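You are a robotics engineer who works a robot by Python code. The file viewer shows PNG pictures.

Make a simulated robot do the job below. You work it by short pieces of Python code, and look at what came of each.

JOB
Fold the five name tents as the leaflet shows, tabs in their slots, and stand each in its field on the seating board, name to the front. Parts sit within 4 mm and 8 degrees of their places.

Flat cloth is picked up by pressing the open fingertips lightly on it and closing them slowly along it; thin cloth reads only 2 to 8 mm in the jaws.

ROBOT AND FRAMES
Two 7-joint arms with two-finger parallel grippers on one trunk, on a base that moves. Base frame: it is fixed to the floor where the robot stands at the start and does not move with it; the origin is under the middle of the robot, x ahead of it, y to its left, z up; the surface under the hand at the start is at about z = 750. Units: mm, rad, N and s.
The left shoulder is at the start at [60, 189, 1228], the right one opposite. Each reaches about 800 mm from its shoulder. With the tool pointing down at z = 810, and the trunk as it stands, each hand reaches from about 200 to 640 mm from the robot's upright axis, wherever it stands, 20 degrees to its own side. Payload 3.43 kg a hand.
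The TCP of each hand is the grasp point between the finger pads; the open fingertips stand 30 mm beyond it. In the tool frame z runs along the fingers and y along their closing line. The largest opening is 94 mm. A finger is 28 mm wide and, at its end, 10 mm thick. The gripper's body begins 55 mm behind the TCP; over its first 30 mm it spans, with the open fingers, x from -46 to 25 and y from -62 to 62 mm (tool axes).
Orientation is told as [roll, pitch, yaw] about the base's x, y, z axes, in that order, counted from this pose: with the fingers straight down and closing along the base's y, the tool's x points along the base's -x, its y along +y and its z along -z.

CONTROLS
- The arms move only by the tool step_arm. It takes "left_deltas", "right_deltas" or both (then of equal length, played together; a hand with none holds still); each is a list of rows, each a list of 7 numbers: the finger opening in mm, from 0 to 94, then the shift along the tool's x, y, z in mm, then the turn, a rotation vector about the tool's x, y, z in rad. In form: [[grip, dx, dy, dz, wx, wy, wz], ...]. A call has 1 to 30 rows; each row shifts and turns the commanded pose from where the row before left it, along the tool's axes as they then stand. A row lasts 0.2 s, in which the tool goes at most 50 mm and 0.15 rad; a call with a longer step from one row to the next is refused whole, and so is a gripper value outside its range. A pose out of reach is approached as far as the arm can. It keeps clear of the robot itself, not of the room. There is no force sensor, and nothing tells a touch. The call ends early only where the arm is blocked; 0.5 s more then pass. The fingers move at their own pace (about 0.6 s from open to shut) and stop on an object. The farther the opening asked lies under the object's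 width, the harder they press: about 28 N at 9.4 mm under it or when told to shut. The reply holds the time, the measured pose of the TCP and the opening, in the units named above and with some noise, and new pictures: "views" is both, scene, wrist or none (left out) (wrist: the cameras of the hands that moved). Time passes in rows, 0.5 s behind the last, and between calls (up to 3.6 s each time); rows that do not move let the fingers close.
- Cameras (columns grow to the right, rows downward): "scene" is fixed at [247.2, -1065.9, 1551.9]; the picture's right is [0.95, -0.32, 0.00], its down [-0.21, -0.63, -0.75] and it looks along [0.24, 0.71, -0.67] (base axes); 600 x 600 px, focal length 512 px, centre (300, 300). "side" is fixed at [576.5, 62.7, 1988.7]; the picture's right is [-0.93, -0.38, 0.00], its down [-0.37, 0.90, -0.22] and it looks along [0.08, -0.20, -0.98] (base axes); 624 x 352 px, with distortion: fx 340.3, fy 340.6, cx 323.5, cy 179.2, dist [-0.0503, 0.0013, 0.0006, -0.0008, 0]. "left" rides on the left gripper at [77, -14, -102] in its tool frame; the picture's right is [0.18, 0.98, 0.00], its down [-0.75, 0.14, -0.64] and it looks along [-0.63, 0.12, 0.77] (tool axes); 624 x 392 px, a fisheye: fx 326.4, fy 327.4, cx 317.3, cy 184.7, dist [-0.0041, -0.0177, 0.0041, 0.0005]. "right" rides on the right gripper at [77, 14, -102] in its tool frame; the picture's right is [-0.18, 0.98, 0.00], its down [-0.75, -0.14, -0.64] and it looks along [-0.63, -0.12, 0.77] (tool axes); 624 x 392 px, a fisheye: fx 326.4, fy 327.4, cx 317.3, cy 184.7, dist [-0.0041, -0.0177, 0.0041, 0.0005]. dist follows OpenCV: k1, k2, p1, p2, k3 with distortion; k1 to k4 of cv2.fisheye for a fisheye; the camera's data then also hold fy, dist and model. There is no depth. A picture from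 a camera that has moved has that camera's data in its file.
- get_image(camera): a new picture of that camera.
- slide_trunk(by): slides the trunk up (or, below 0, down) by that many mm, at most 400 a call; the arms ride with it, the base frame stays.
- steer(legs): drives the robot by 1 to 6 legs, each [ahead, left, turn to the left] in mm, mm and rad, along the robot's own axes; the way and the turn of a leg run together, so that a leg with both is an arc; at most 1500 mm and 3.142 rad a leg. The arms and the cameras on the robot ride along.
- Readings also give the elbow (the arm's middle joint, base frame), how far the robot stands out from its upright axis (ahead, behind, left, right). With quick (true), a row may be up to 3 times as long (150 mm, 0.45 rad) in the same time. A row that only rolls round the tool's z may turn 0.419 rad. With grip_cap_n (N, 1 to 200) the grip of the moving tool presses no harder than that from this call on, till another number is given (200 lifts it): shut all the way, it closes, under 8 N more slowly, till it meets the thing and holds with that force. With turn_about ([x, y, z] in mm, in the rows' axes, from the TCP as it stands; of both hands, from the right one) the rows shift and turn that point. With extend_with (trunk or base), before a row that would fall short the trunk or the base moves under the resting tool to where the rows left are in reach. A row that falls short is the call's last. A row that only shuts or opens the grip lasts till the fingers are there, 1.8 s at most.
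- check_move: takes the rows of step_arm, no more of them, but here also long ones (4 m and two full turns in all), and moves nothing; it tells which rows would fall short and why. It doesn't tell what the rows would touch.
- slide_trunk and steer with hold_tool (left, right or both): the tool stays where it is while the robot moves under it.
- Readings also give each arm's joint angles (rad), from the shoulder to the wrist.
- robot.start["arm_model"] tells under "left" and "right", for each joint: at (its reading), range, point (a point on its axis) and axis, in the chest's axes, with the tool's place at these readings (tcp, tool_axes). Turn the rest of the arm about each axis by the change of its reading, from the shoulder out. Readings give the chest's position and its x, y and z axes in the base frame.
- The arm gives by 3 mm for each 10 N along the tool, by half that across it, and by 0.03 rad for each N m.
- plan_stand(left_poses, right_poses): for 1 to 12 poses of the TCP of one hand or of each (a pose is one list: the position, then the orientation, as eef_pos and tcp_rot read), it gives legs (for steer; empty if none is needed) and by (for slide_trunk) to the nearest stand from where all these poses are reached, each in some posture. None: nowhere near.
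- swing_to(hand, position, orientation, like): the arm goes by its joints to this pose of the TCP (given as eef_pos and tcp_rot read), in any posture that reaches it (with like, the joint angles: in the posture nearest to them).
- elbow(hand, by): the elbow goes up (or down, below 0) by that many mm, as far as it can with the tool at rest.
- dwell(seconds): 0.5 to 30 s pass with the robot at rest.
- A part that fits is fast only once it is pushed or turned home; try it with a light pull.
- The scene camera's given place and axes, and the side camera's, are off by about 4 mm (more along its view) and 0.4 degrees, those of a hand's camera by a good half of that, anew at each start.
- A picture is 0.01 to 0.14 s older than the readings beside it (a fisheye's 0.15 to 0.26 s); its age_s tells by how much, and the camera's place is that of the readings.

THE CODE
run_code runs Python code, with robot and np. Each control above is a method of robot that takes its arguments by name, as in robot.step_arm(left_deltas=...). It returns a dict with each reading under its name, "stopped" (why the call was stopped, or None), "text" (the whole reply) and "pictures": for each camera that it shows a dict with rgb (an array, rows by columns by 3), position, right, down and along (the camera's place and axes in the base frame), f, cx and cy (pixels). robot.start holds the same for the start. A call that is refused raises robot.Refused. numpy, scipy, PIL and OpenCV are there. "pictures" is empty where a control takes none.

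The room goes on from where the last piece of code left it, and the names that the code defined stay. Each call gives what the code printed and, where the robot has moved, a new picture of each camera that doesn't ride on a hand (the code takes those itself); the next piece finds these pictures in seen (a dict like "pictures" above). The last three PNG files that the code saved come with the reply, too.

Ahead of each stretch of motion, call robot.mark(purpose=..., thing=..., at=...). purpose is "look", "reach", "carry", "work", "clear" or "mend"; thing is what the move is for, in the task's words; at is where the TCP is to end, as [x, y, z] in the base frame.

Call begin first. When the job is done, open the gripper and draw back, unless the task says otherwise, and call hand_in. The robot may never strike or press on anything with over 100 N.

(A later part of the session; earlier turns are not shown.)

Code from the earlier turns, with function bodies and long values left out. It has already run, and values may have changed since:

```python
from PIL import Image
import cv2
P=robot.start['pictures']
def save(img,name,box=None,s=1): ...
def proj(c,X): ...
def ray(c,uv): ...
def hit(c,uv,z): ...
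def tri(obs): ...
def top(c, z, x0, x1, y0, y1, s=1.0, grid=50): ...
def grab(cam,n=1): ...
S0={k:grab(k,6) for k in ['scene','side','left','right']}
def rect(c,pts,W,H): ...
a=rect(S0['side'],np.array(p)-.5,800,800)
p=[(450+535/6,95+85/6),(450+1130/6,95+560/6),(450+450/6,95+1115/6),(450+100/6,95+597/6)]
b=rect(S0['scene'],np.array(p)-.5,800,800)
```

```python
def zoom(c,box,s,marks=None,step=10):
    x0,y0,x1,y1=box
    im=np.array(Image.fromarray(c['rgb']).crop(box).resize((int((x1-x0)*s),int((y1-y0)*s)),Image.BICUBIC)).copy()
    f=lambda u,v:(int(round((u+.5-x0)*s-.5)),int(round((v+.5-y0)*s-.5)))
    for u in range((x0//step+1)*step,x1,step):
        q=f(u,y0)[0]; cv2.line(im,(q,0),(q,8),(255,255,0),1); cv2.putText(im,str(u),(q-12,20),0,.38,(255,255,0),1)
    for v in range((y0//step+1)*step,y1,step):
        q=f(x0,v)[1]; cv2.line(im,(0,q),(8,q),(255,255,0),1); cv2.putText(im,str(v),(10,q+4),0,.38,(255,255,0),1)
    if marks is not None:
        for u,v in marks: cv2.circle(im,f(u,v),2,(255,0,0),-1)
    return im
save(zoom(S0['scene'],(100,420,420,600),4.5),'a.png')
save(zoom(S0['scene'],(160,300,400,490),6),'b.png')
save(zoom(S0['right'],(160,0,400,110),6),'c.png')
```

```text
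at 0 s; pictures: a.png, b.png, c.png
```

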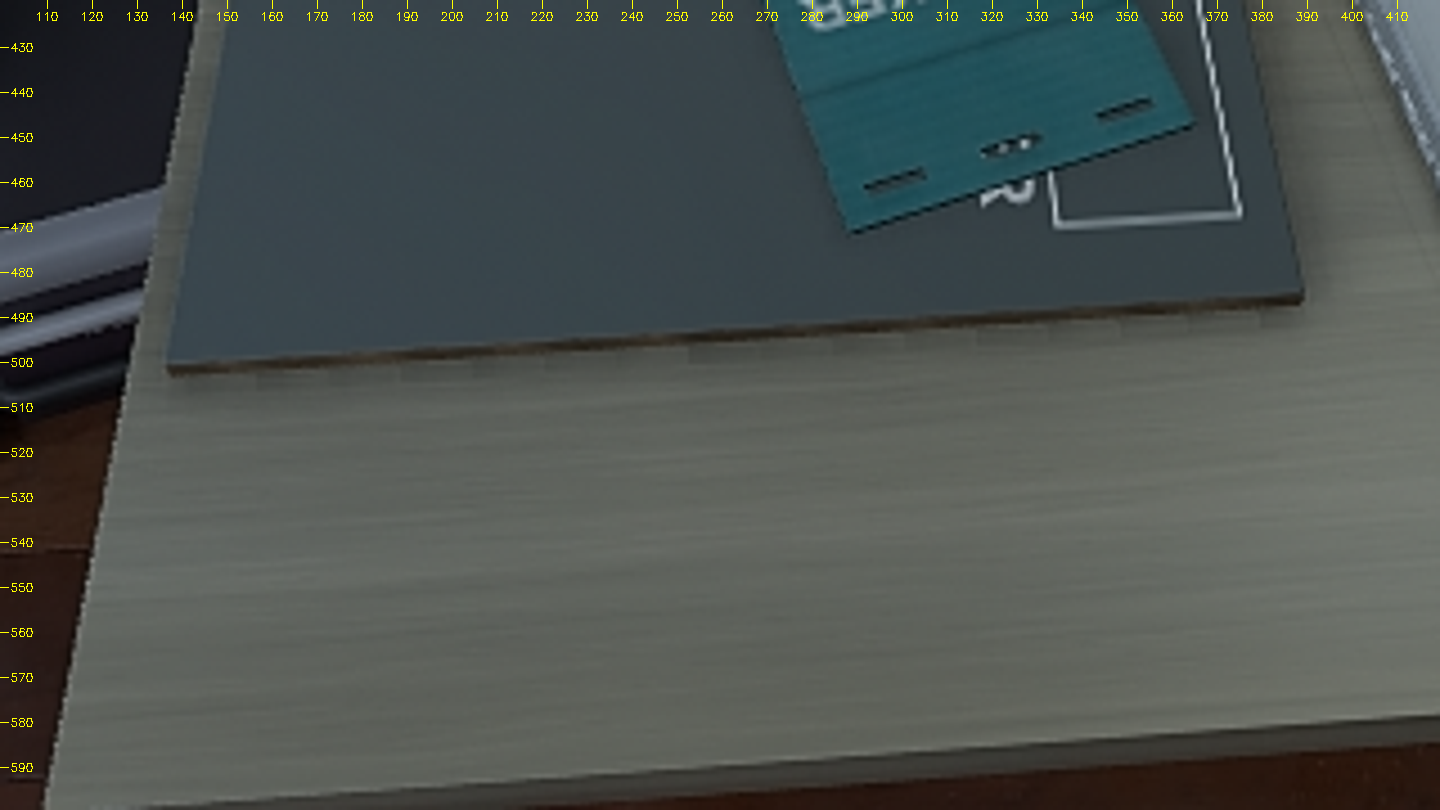

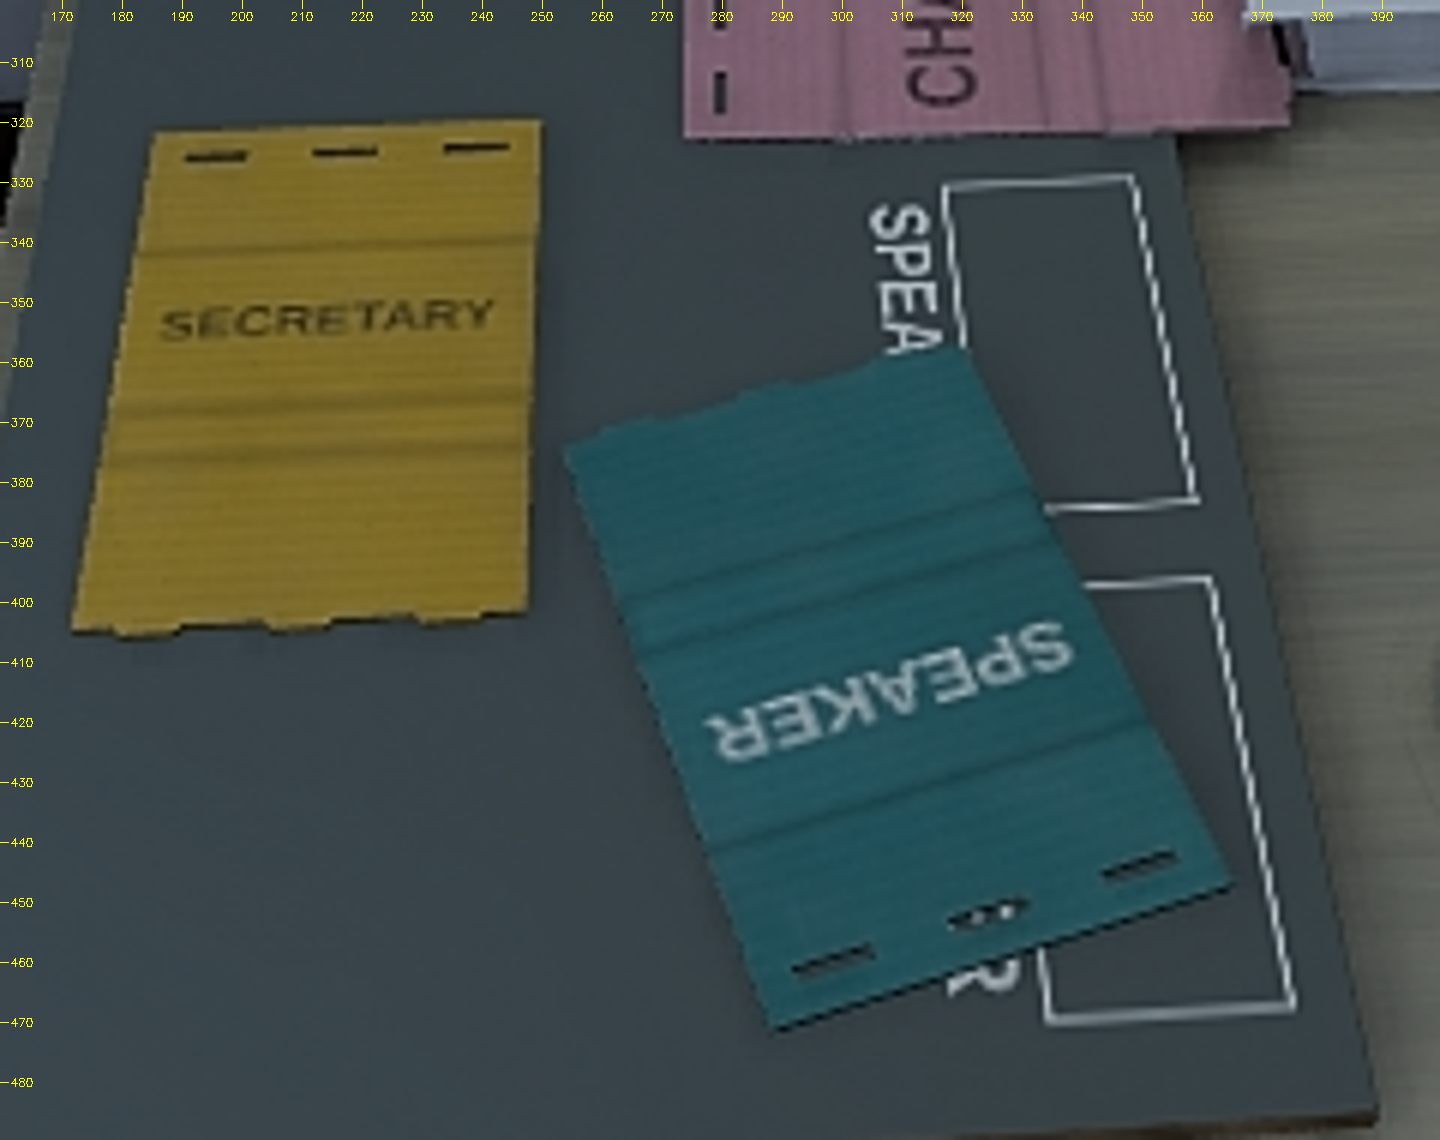

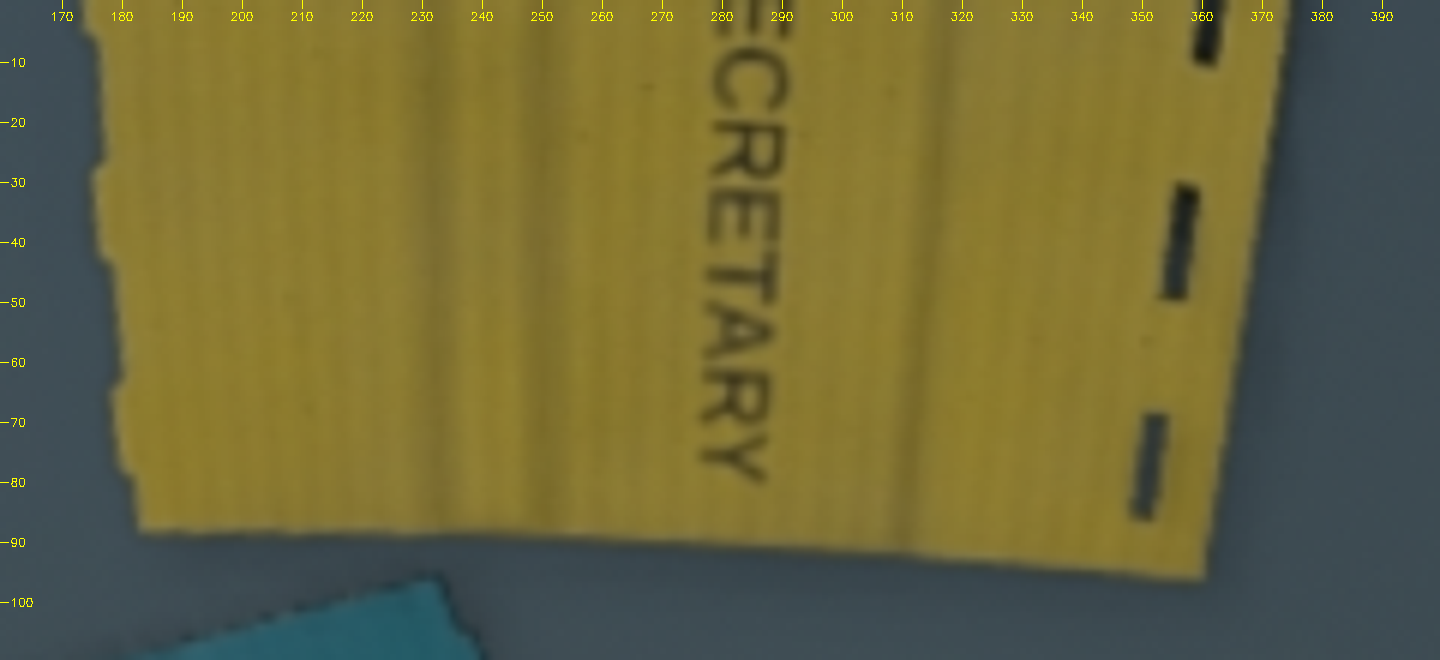

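```python
from scipy.ndimage import map_coordinates, gaussian_filter1d
from scipy.optimize import least_squares
from scipy.spatial.transform import Rotation as Rot
def samp(c,X):
    uv=proj(c,X); im=c['rgb'].astype(float)
    ok=(uv[...,0]>1)&(uv[...,0]<im.shape[1]-2)&(uv[...,1]>1)&(uv[...,1]<im.shape[0]-2)
    return np.stack([map_coordinates(im[...,k],[uv[...,1],uv[...,0]],order=3,mode='nearest') for k in range(3)],-1),ok
def edgepts(c,A,B,w=9,n=30,t0=.08,t1=.92,mode='edge',thr=1.0,nrm=None):
    A=np.array(A,float);B=np.array(B,float); d=(B-A)/np.linalg.norm(B-A)
    if nrm is None: nrm=np.array([-d[1],d[0],0])
    ts=np.linspace(t0,t1,n); ss=np.arange(-w,w+.01,.25)
    X=A+ts[:,None,None]*(B-A)+ss[None,:,None]*nrm
    V,ok=samp(c,X); out=[]
    for i in range(n):
        if not ok[i].all(): continue
        if mode=='edge':
            g=np.linalg.norm(gaussian_filter1d(V[i],3,axis=0,order=1,mode='nearest'),axis=1)*4
        else:
            g=gaussian_filter1d(V[i].mean(1),3,mode='nearest')*(1 if mode=='bright' else -1); g=g-np.median(g)
        j=g.argmax()
        if j<3 or j>len(ss)-4 or g[j]<thr: continue
        lo=j
        while lo>0 and g[lo-1]>.6*g[j]: lo-=1
        hi=j
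        while hi<len(ss)-1 and g[hi+1]>.6*g[j]: hi+=1
        wt=g[lo:hi+1]-.6*g[j]
        out.append(A+ts[i]*(B-A)+(ss[lo:hi+1]@wt/wt.sum())*nrm)
    return np.array(out)
def fitline(p,tol=1.0):
    if len(p)<5: return None
    p=p[:,:2]; best=None; rs=np.random.RandomState(0)
    for k in range(200):
        i,j=rs.choice(len(p),2,replace=False); d=p[j]-p[i]; d/=np.linalg.norm(d)
        m=np.abs((p-p[i])@[-d[1],d[0]])<tol
        if best is None or m.sum()>best.sum(): best=m
    q=p[best]; m=q.mean(0); d=np.linalg.svd(q-m)[2][0]
    return m,d,best.sum()
def isect(l1,l2):
    t=np.linalg.solve(np.array([l1[1],-l2[1]]).T,l2[0]-l1[0]); return l1[0]+t[0]*l1[1]
def quad(c,pts,z,w=9,mode='edge'):
    pts=[np.array([p[0],p[1],z]) for p in pts]
    L=[fitline(edgepts(c,pts[i],pts[(i+1)%4],w=w,mode=mode)) for i in range(4)]
    out=[]
    for i in range(4):
        out.append(isect(L[i-1],L[i]) if L[i-1] and L[i] and L[i-1][2]>6 and L[i][2]>6 else np.array([np.nan]*2))
    return np.array(out),[l[2] if l else 0 for l in L]
# corners: slot-left, slot-right, tab-right, tab-left (seen from the tab end)
cards={'SECRETARY':[(266,-207),(402,-244),(343,-464),(206,-427)],
'SPEAKER':[(516,-628),(373,-630),(371,-402),(514,-400)],
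'CHAIR':[(453,-273),(491,-136),(710,-198),(671,-334)],
'TREASURER':[(666,-144),(527,-111),(581,109),(721,75)],
'MEMBER':[(457,257),(595,224),(541,2),(402,35)]}
Q={}
for n,pts in cards.items():
    for cam in S0:
        q,k=quad(S0[cam],pts,758,w=11)
        Q[n,cam]=q
        print(n,cam,np.round(q,1).tolist(),k,np.round([np.linalg.norm(q[i]-q[(i+1)%4]) for i in range(4)],1))
```

```text
SECRETARY scene [[265.3, -208.9], [403.1, -246.5], [342.2, -463.7], [204.3, -425.9]] [np.int64(29), np.int64(30), np.int64(15), np.int64(30)] [142.9 225.6 142.9 225.4]
SECRETARY side [[261.3, -208.7], [400.5, -247.5], [340.4, -462.6], [195.6, -439.7]] [np.int64(30), np.int64(30), np.int64(12), np.int64(12)] [144.5 223.3 146.6 240.2]
SECRETARY left [[nan, nan], [nan, nan], [nan, nan], [nan, nan]] [0, 0, 0, 0] [nan nan nan nan]
SECRETARY right [[nan, nan], [404.0, -244.9], [344.1, -465.8], [nan, nan]] [np.int64(27), np.int64(30), np.int64(14), 0] [  nan 228.9   nan   nan]
SPEAKER scene [[515.5, -626.4], [372.4, -627.6], [369.6, -402.5], [513.3, -401.0]] [np.int64(23), np.int64(27), np.int64(15), np.int64(25)] [143.  225.2 143.7 225.4]
SPEAKER side [[513.9, -632.4], [369.7, -634.1], [367.5, -404.0], [512.0, -407.2]] [np.int64(12), np.int64(24), np.int64(15), np.int64(23)] [144.3 230.1 144.5 225.2]
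SPEAKER left [[nan, nan], [nan, nan], [nan, nan], [nan, nan]] [0, 0, np.int64(6), 0] [nan nan nan nan]
SPEAKER right [[518.4, -618.4], [375.4, -620.8], [371.9, -404.2], [516.4, -401.3]] [np.int64(14), np.int64(30), np.int64(15), np.int64(11)] [143.  216.7 144.5 217.1]
CHAIR scene [[450.3, -274.4], [490.8, -137.3], [723.2, -208.0], [637.8, -330.7]] [np.int64(26), np.int64(19), np.int64(14), np.int64(24)] [142.9 242.9 149.5 195.7]
CHAIR side [[448.3, -274.7], [490.4, -136.3], [710.0, -202.9], [673.8, -343.0]] [np.int64(26), np.int64(26), np.int64(9), np.int64(30)] [144.7 229.5 144.7 235.6]
CHAIR left [[nan, nan], [nan, nan], [717.0, -198.5], [674.3, -335.2]] [np.int64(5), np.int64(28), np.int64(15), np.int64(30)] [  nan   nan 143.2   nan]
CHAIR right [[451.2, -272.3], [493.0, -132.4], [712.0, -200.3], [670.8, -337.7]] [np.int64(23), np.int64(13), np.int64(9), np.int64(29)] [146.  229.3 143.4 229.2]
TREASURER scene [[662.3, -149.5], [523.9, -112.9], [581.5, 106.1], [720.4, 71.6]] [np.int64(16), np.int64(30), np.int64(13), np.int64(30)] [143.2 226.4 143.1 228.6]
TREASURER side [[662.9, -148.5], [522.9, -111.2], [581.8, 112.2], [721.7, 75.5]] [np.int64(27), np.int64(30), np.int64(16), np.int64(30)] [144.8 231.  144.7 231.5]
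TREASURER left [[669.6, -144.4], [531.4, -108.2], [589.9, 115.0], [730.8, 78.4]] [np.int64(30), np.int64(30), np.int64(15), np.int64(20)] [142.9 230.8 145.5 231. ]
TREASURER right [[nan, nan], [523.5, -112.5], [582.8, 115.8], [nan, nan]] [np.int64(14), np.int64(20), np.int64(12), np.int64(4)] [  nan 235.9   nan   nan]
MEMBER scene [[455.6, 250.8], [593.6, 215.8], [535.5, -1.4], [397.0, 33.0]] [np.int64(20), np.int64(22), np.int64(14), np.int64(26)] [142.3 224.8 142.6 225.5]
MEMBER side [[454.4, 260.4], [594.4, 222.6], [534.3, 1.8], [395.1, 38.9]] [np.int64(30), np.int64(18), np.int64(15), np.int64(14)] [145.  228.9 144.  229.3]
MEMBER left [[462.3, 262.5], [602.1, 225.4], [542.0, -0.1], [405.9, 50.7]] [np.int64(17), np.int64(27), np.int64(10), np.int64(11)] [144.6 233.4 145.2 219.2]
MEMBER right [[451.4, 252.4], [591.3, 215.6], [535.7, 3.5], [395.4, 37.8]] [np.int64(12), np.int64(22), np.int64(12), np.int64(25)] [144.7 219.2 144.4 221.8]
at 0 s; pictures: none, as the robot has not moved
```

```python
R0=np.diag([-1.,1.,-1.])
def Rof(rpy): return Rot.from_euler('xyz',rpy).as_matrix()@R0
def rpyof(R): return Rot.from_matrix(R@R0.T).as_euler('xyz')
def plane(c,O,ax,ay,x0,x1,y0,y1,s,grid=10):
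    xs=x0+(np.arange(int((x1-x0)*s))+.5)/s; ys=y1-(np.arange(int((y1-y0)*s))+.5)/s
    YY,XX=np.meshgrid(ys,xs,indexing='ij')
    uv=proj(c,np.asarray(O)+XX[...,None]*np.asarray(ax)+YY[...,None]*np.asarray(ay)).astype(np.float32)
    im=cv2.remap(np.ascontiguousarray(c['rgb']),uv[...,0],uv[...,1],cv2.INTER_CUBIC).copy()
    if grid:
        for x in np.arange(np.ceil(x0/grid)*grid,x1,grid):
            q=int((x-x0)*s); cv2.putText(im,str(int(x)),(q-10,12),0,.38,(255,255,0),1)
            for y in np.arange(np.ceil(y0/grid)*grid,y1,grid): cv2.circle(im,(q,int((y1-y)*s)),1,(255,255,0),-1)
        for y in np.arange(np.ceil(y0/grid)*grid,y1,grid): cv2.putText(im,str(int(y)),(2,int((y1-y)*s)+4),0,.38,(255,255,0),1)
    return im
st=robot.start
ims=[]
for h in ['left','right']:
    R=Rof(st[h+'_tcp_rot']); p=np.array(st[h+'_eef_pos']); c=S0[h]
    print(h,R.T@(c['position']-p),R.T@c['right'],R.T@c['down'],R.T@c['along'])
    ims.append(plane(c,p+14*R[:,0],R[:,1],R[:,2],-90,90,-60,45,7))
save(np.vstack(ims),'a.png')
save(zoom(S0['scene'],(100,20,290,280),5),'b.png')
save(zoom(S0['side'],(320,120,624,352),4.5),'c.png')
r=robot.get_image(camera='left'); print(r['text'],r.keys())
```

```text
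left [  74.41522567  -14.32661137 -100.9113591 ] [ 0.18211762  0.9832814  -0.00170116] [-0.75279625  0.13830311 -0.64359174] [-0.63248387  0.11853375  0.76534975]
right [  76.80196163   13.20191668 -101.91009805] [-1.83098908e-01  9.83100692e-01 -1.99999042e-04] [-0.75405892 -0.14055848 -0.64159526] [-0.63066748 -0.11736711  0.76705273]
taken dict_keys(['stopped', 'text', 'taken', 'pictures'])
at 0 s; pictures: a.png, b.png, c.png
```

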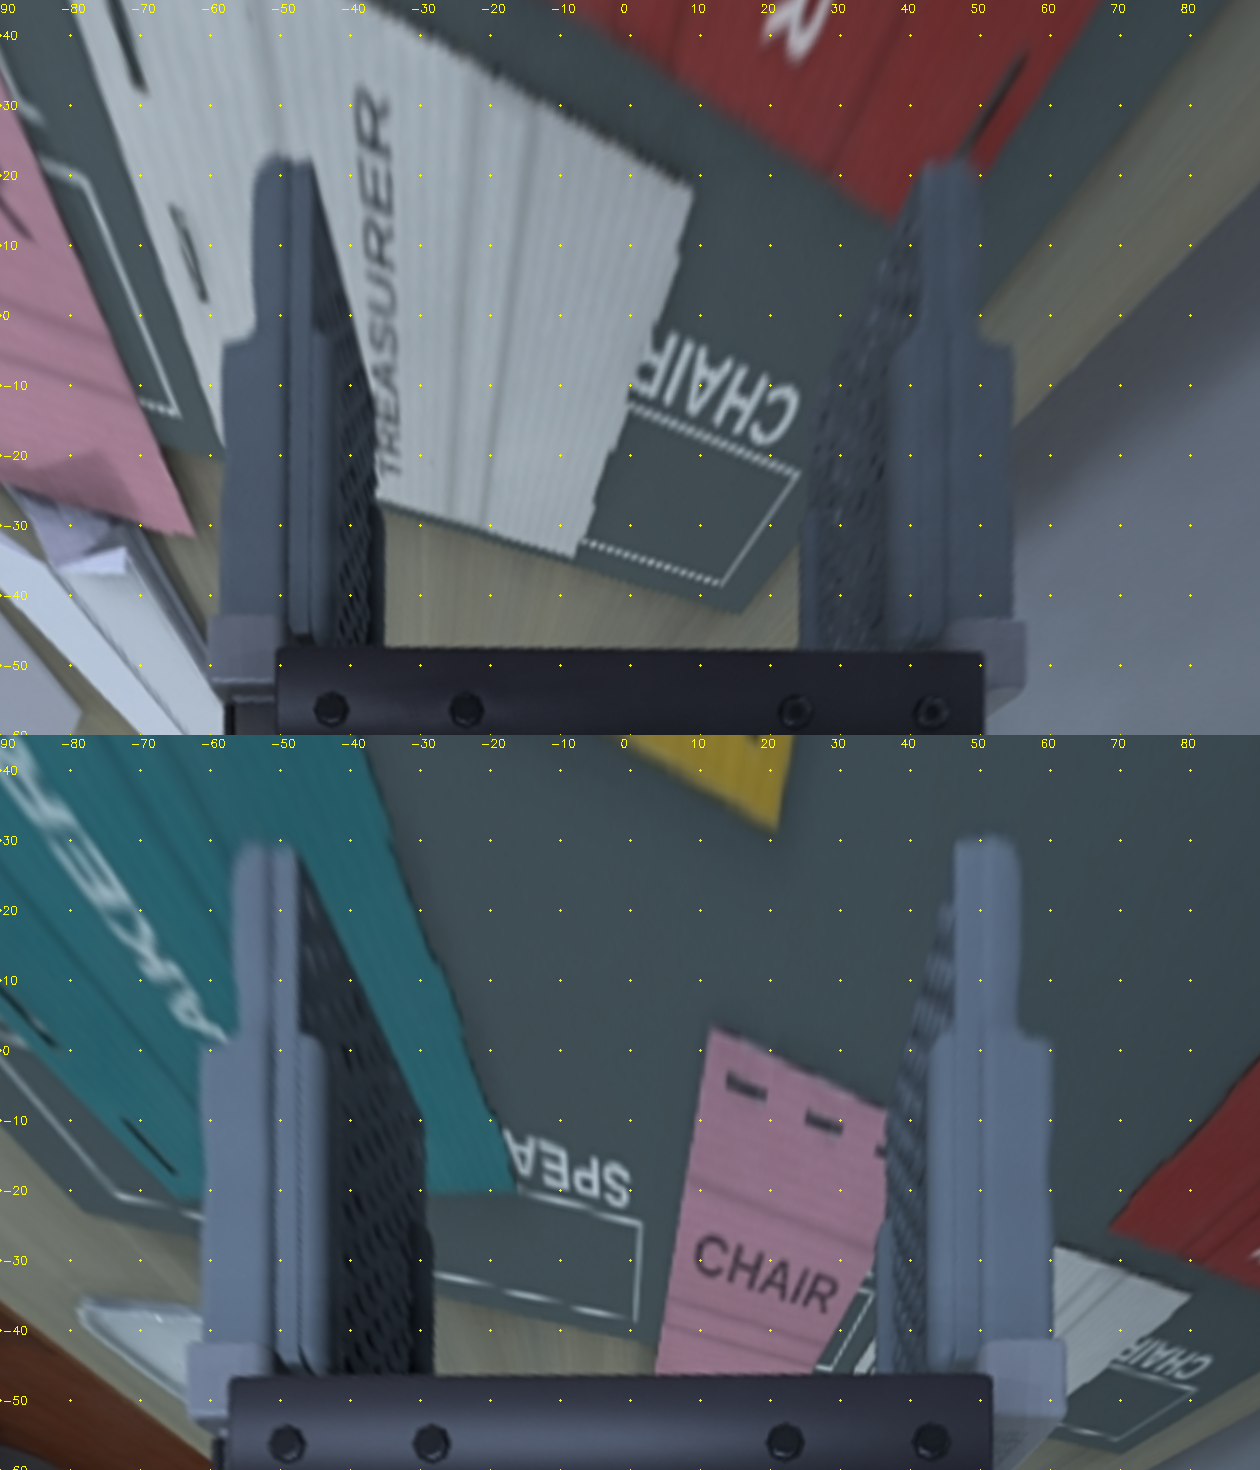

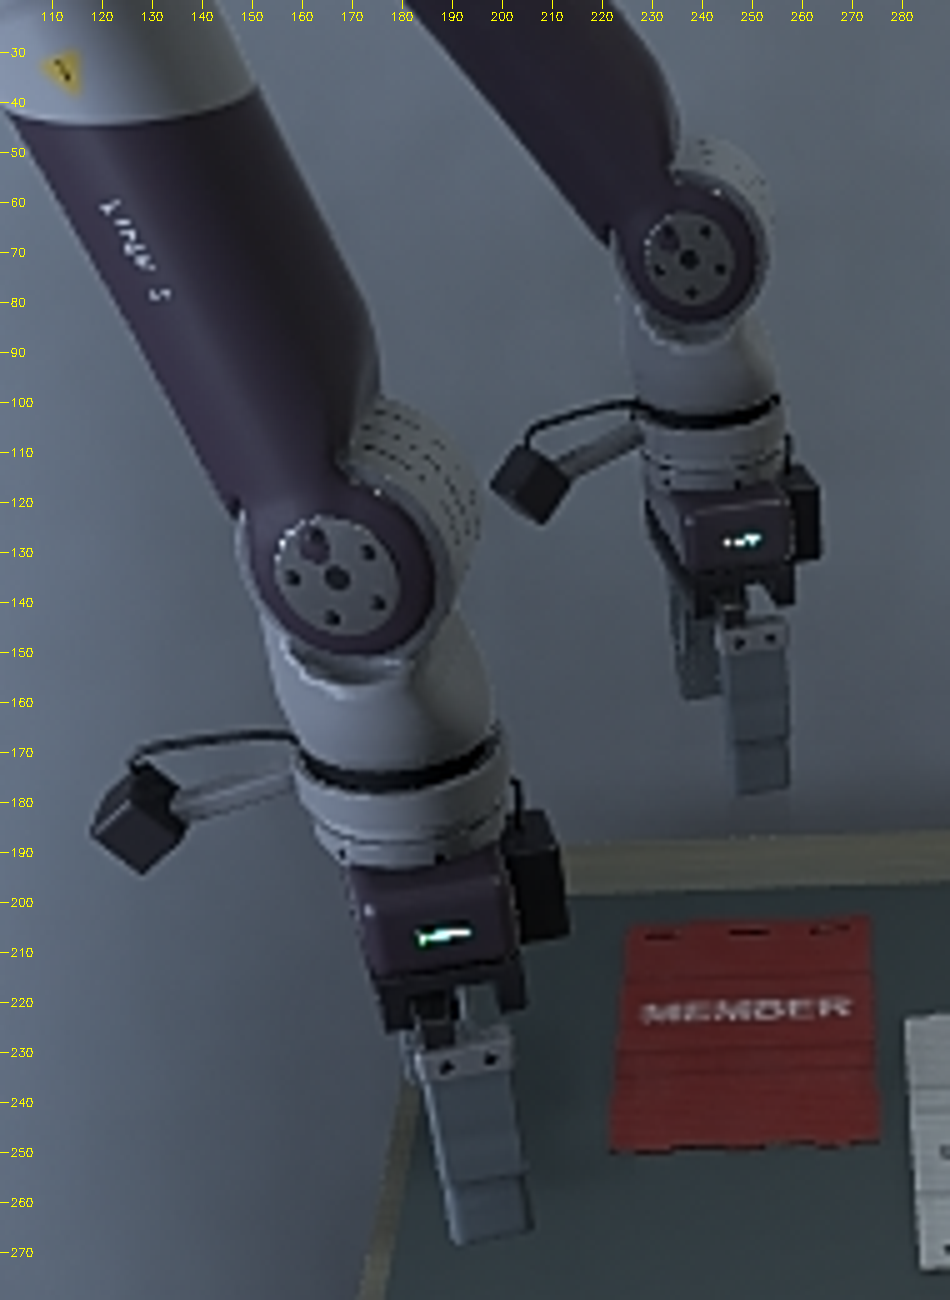

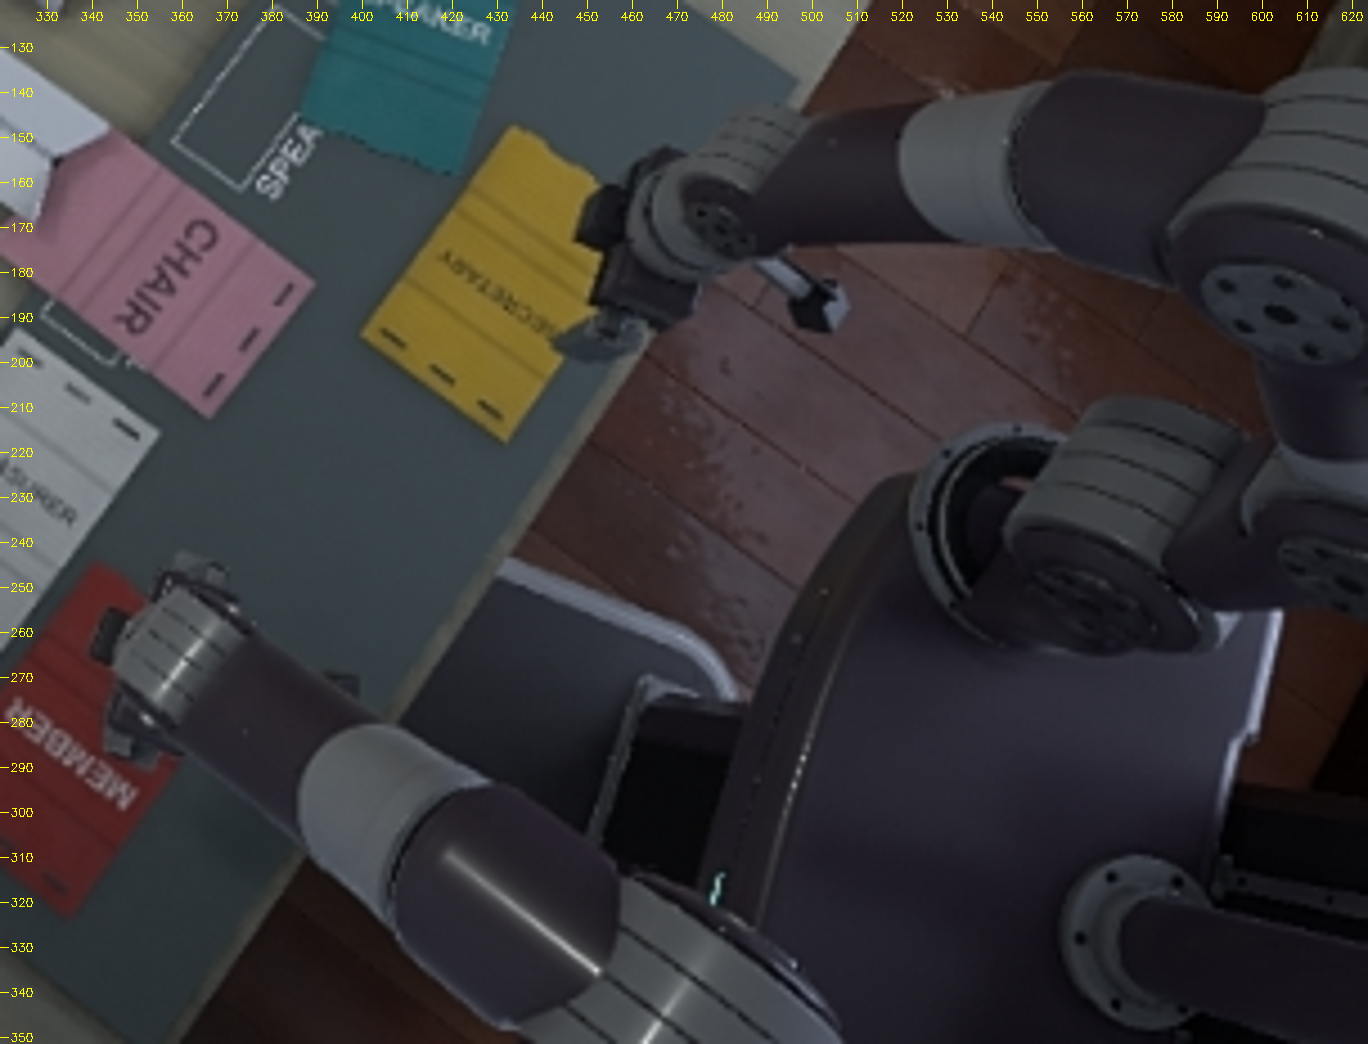

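```python
for h in ['left','right']:
    cs=[robot.get_image(camera=h)['pictures'][h] for i in range(6)]
    print(np.array([np.r_[c['position'],c['along'],c['right']] for c in cs]))
AM=st['arm_model']
def fk(h,q,chest=None,CR=None):
    m=AM[h]; R=np.eye(3); t=np.zeros(3); pts=[]
    for i in range(7):
        a=np.array(m['axis'][i]); a/=np.linalg.norm(a); p=np.array(m['point'][i])
        pts.append(R@p+t)
        Ri=Rot.from_rotvec(a*(q[i]-m['at'][i])).as_matrix()
        t=R@(p-Ri@p)+t; R=R@Ri
    pos=R@np.array(m['tcp'])+t; RR=R@np.array(m['tool_axes']).T
    if chest is not None:
        return CR@pos+chest,CR@RR,np.array(pts)@CR.T+chest
    return pos,RR,np.array(pts)
for h in ['left','right']:
    p,R,pts=fk(h,st[h+'_joint angles'],np.array(st['chest position']),np.array(st['chest axes']).T)
    print(p,st[h+'_eef_pos'],np.round(np.linalg.norm(np.diff(pts,axis=0),axis=1),1))
    p,R,pts=fk(h,np.zeros(7)); print(np.round(p),np.round(R,2),np.round(pts))
save(zoom(S0['right'],(400,80,550,240),8),'a.png')
save(zoom(S0['right'],(110,110,260,270),8),'b.png')
```

```text
[[ 4.1150e+02  4.2600e+01  1.1073e+03  6.3160e-01  1.1840e-01 -7.6610e-01
  -1.8310e-01  9.8310e-01  9.0000e-04]
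 [ 4.1150e+02  4.2600e+01  1.1073e+03  6.3160e-01  1.1840e-01 -7.6610e-01
  -1.8310e-01  9.8310e-01  9.0000e-04]
 [ 4.1150e+02  4.2600e+01  1.1073e+03  6.3160e-01  1.1840e-01 -7.6610e-01
  -1.8310e-01  9.8310e-01  9.0000e-04]
 [ 4.1150e+02  4.2600e+01  1.1073e+03  6.3160e-01  1.1840e-01 -7.6610e-01
  -1.8310e-01  9.8310e-01  9.0000e-04]
 [ 4.1150e+02  4.2600e+01  1.1073e+03  6.3160e-01  1.1840e-01 -7.6610e-01
  -1.8310e-01  9.8310e-01  9.0000e-04]
 [ 4.1150e+02  4.2600e+01  1.1073e+03  6.3160e-01  1.1840e-01 -7.6610e-01
  -1.8310e-01  9.8310e-01  9.0000e-04]]
[[ 2.2730e+02 -2.6670e+02  1.1348e+03  6.2990e-01 -1.1660e-01 -7.6780e-01
   1.8310e-01  9.8310e-01  1.0000e-03]
 [ 2.2730e+02 -2.6670e+02  1.1348e+03  6.2990e-01 -1.1660e-01 -7.6780e-01
   1.8310e-01  9.8310e-01  1.0000e-03]
 [ 2.2730e+02 -2.6670e+02  1.1348e+03  6.2990e-01 -1.1660e-01 -7.6780e-01
   1.8310e-01  9.8310e-01  1.0000e-03]
 [ 2.2730e+02 -2.6670e+02  1.1348e+03  6.2990e-01 -1.1660e-01 -7.6780e-01
   1.8310e-01  9.8310e-01  1.0000e-03]
 [ 2.2730e+02 -2.6670e+02  1.1348e+03  6.2990e-01 -1.1660e-01 -7.6780e-01
   1.8310e-01  9.8310e-01  1.0000e-03]
 [ 2.2730e+02 -2.6670e+02  1.1348e+03  6.2990e-01 -1.1660e-01 -7.6780e-01
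   1.8310e-01  9.8310e-01  1.0000e-03]]
[ 485.90518362   56.00269729 1008.67367124] [485.8, 56.9, 1006.3] [100.  158.7 162.5  93.2 184.   70. ]
[ 57. 190. 793.] [[ 1. -0. -0.]
 [ 0.  1.  0.]
 [ 0. -0.  1.]] [[  58.  190. -100.]
 [  58.  190.    0.]
 [  58.  190.  159.]
 [  92.  190.  318.]
 [  57.  190.  404.]
 [  57.  190.  588.]
 [  57.  190.  658.]]
[ 303.75549355 -280.14154137 1035.35598578] [304.0, -279.8, 1032.8] [100.  158.8 162.5  93.2 183.9  70. ]
[  57. -188.  794.] [[ 1. -0. -0.]
 [ 0.  1.  0.]
 [ 0. -0.  1.]] [[  58. -188.  -99.]
 [  58. -188.    1.]
 [  58. -188.  159.]
 [  92. -188.  318.]
 [  57. -188.  405.]
 [  57. -188.  589.]
 [  57. -188.  659.]]
at 0 s; pictures: a.png, b.png
```

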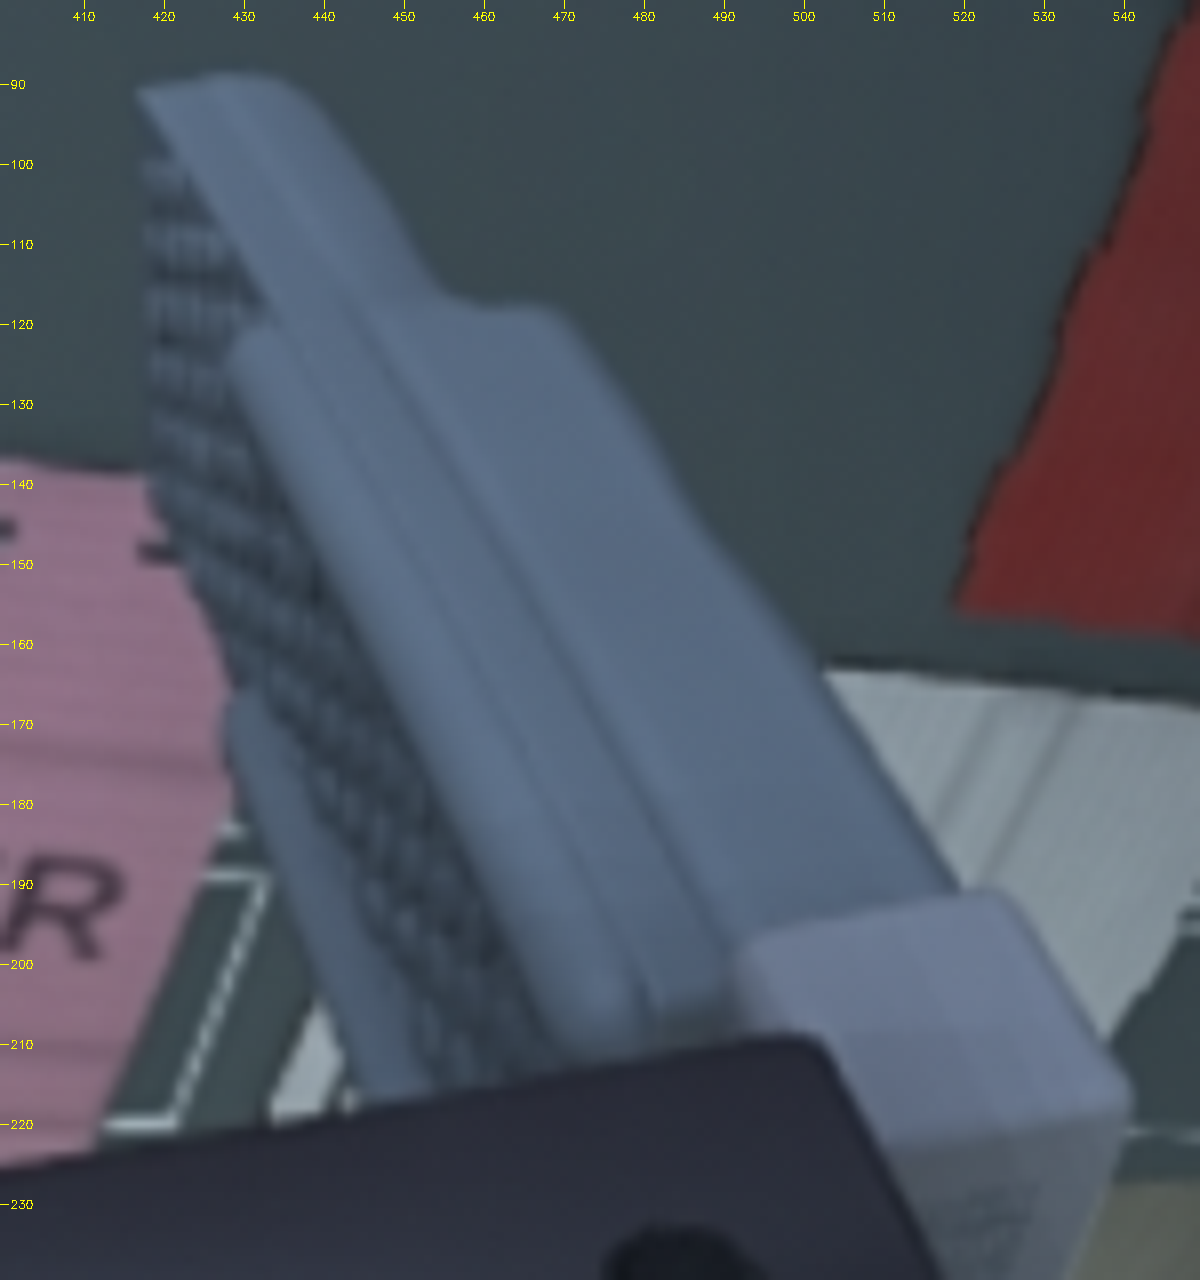

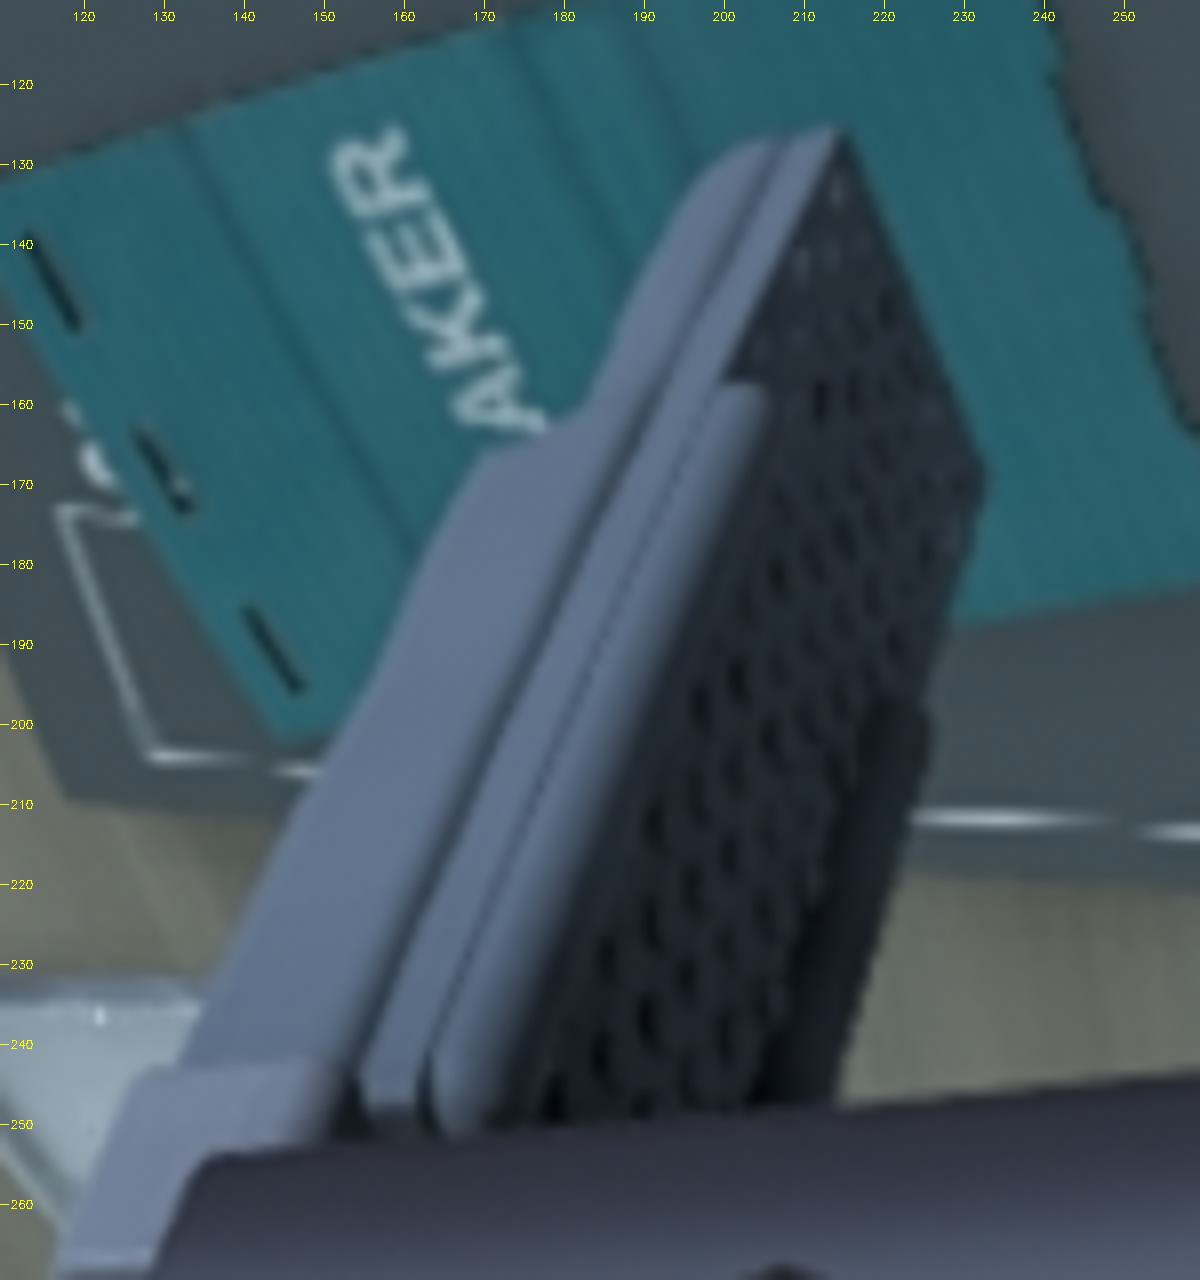

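```python
h0=np.radians(-14.6)
def B2W(u,v,z=0,h=None):
    h=h0 if h is None else h
    return np.array([u*np.cos(h)-v*np.sin(h),u*np.sin(h)+v*np.cos(h),z])
def W2B(p):
    p=np.asarray(p,float); return np.stack([p[...,0]*np.cos(h0)+p[...,1]*np.sin(h0),-p[...,0]*np.sin(h0)+p[...,1]*np.cos(h0),p[...,2]],-1)
EU=B2W(1,0); EV=B2W(0,1); EZ=np.array([0,0,1.])
def btop(c,z,u0,u1,v0,v1,s,grid=50): return plane(c,[0,0,z],-EV,EU,-v1,-v0,u0,u1,s,grid)
save(np.vstack([btop(S0[k],757,200,780,-620,480,1.3) for k in ['scene','side']]),'a.png')
```

```text
at 0 s; pictures: a.png
```

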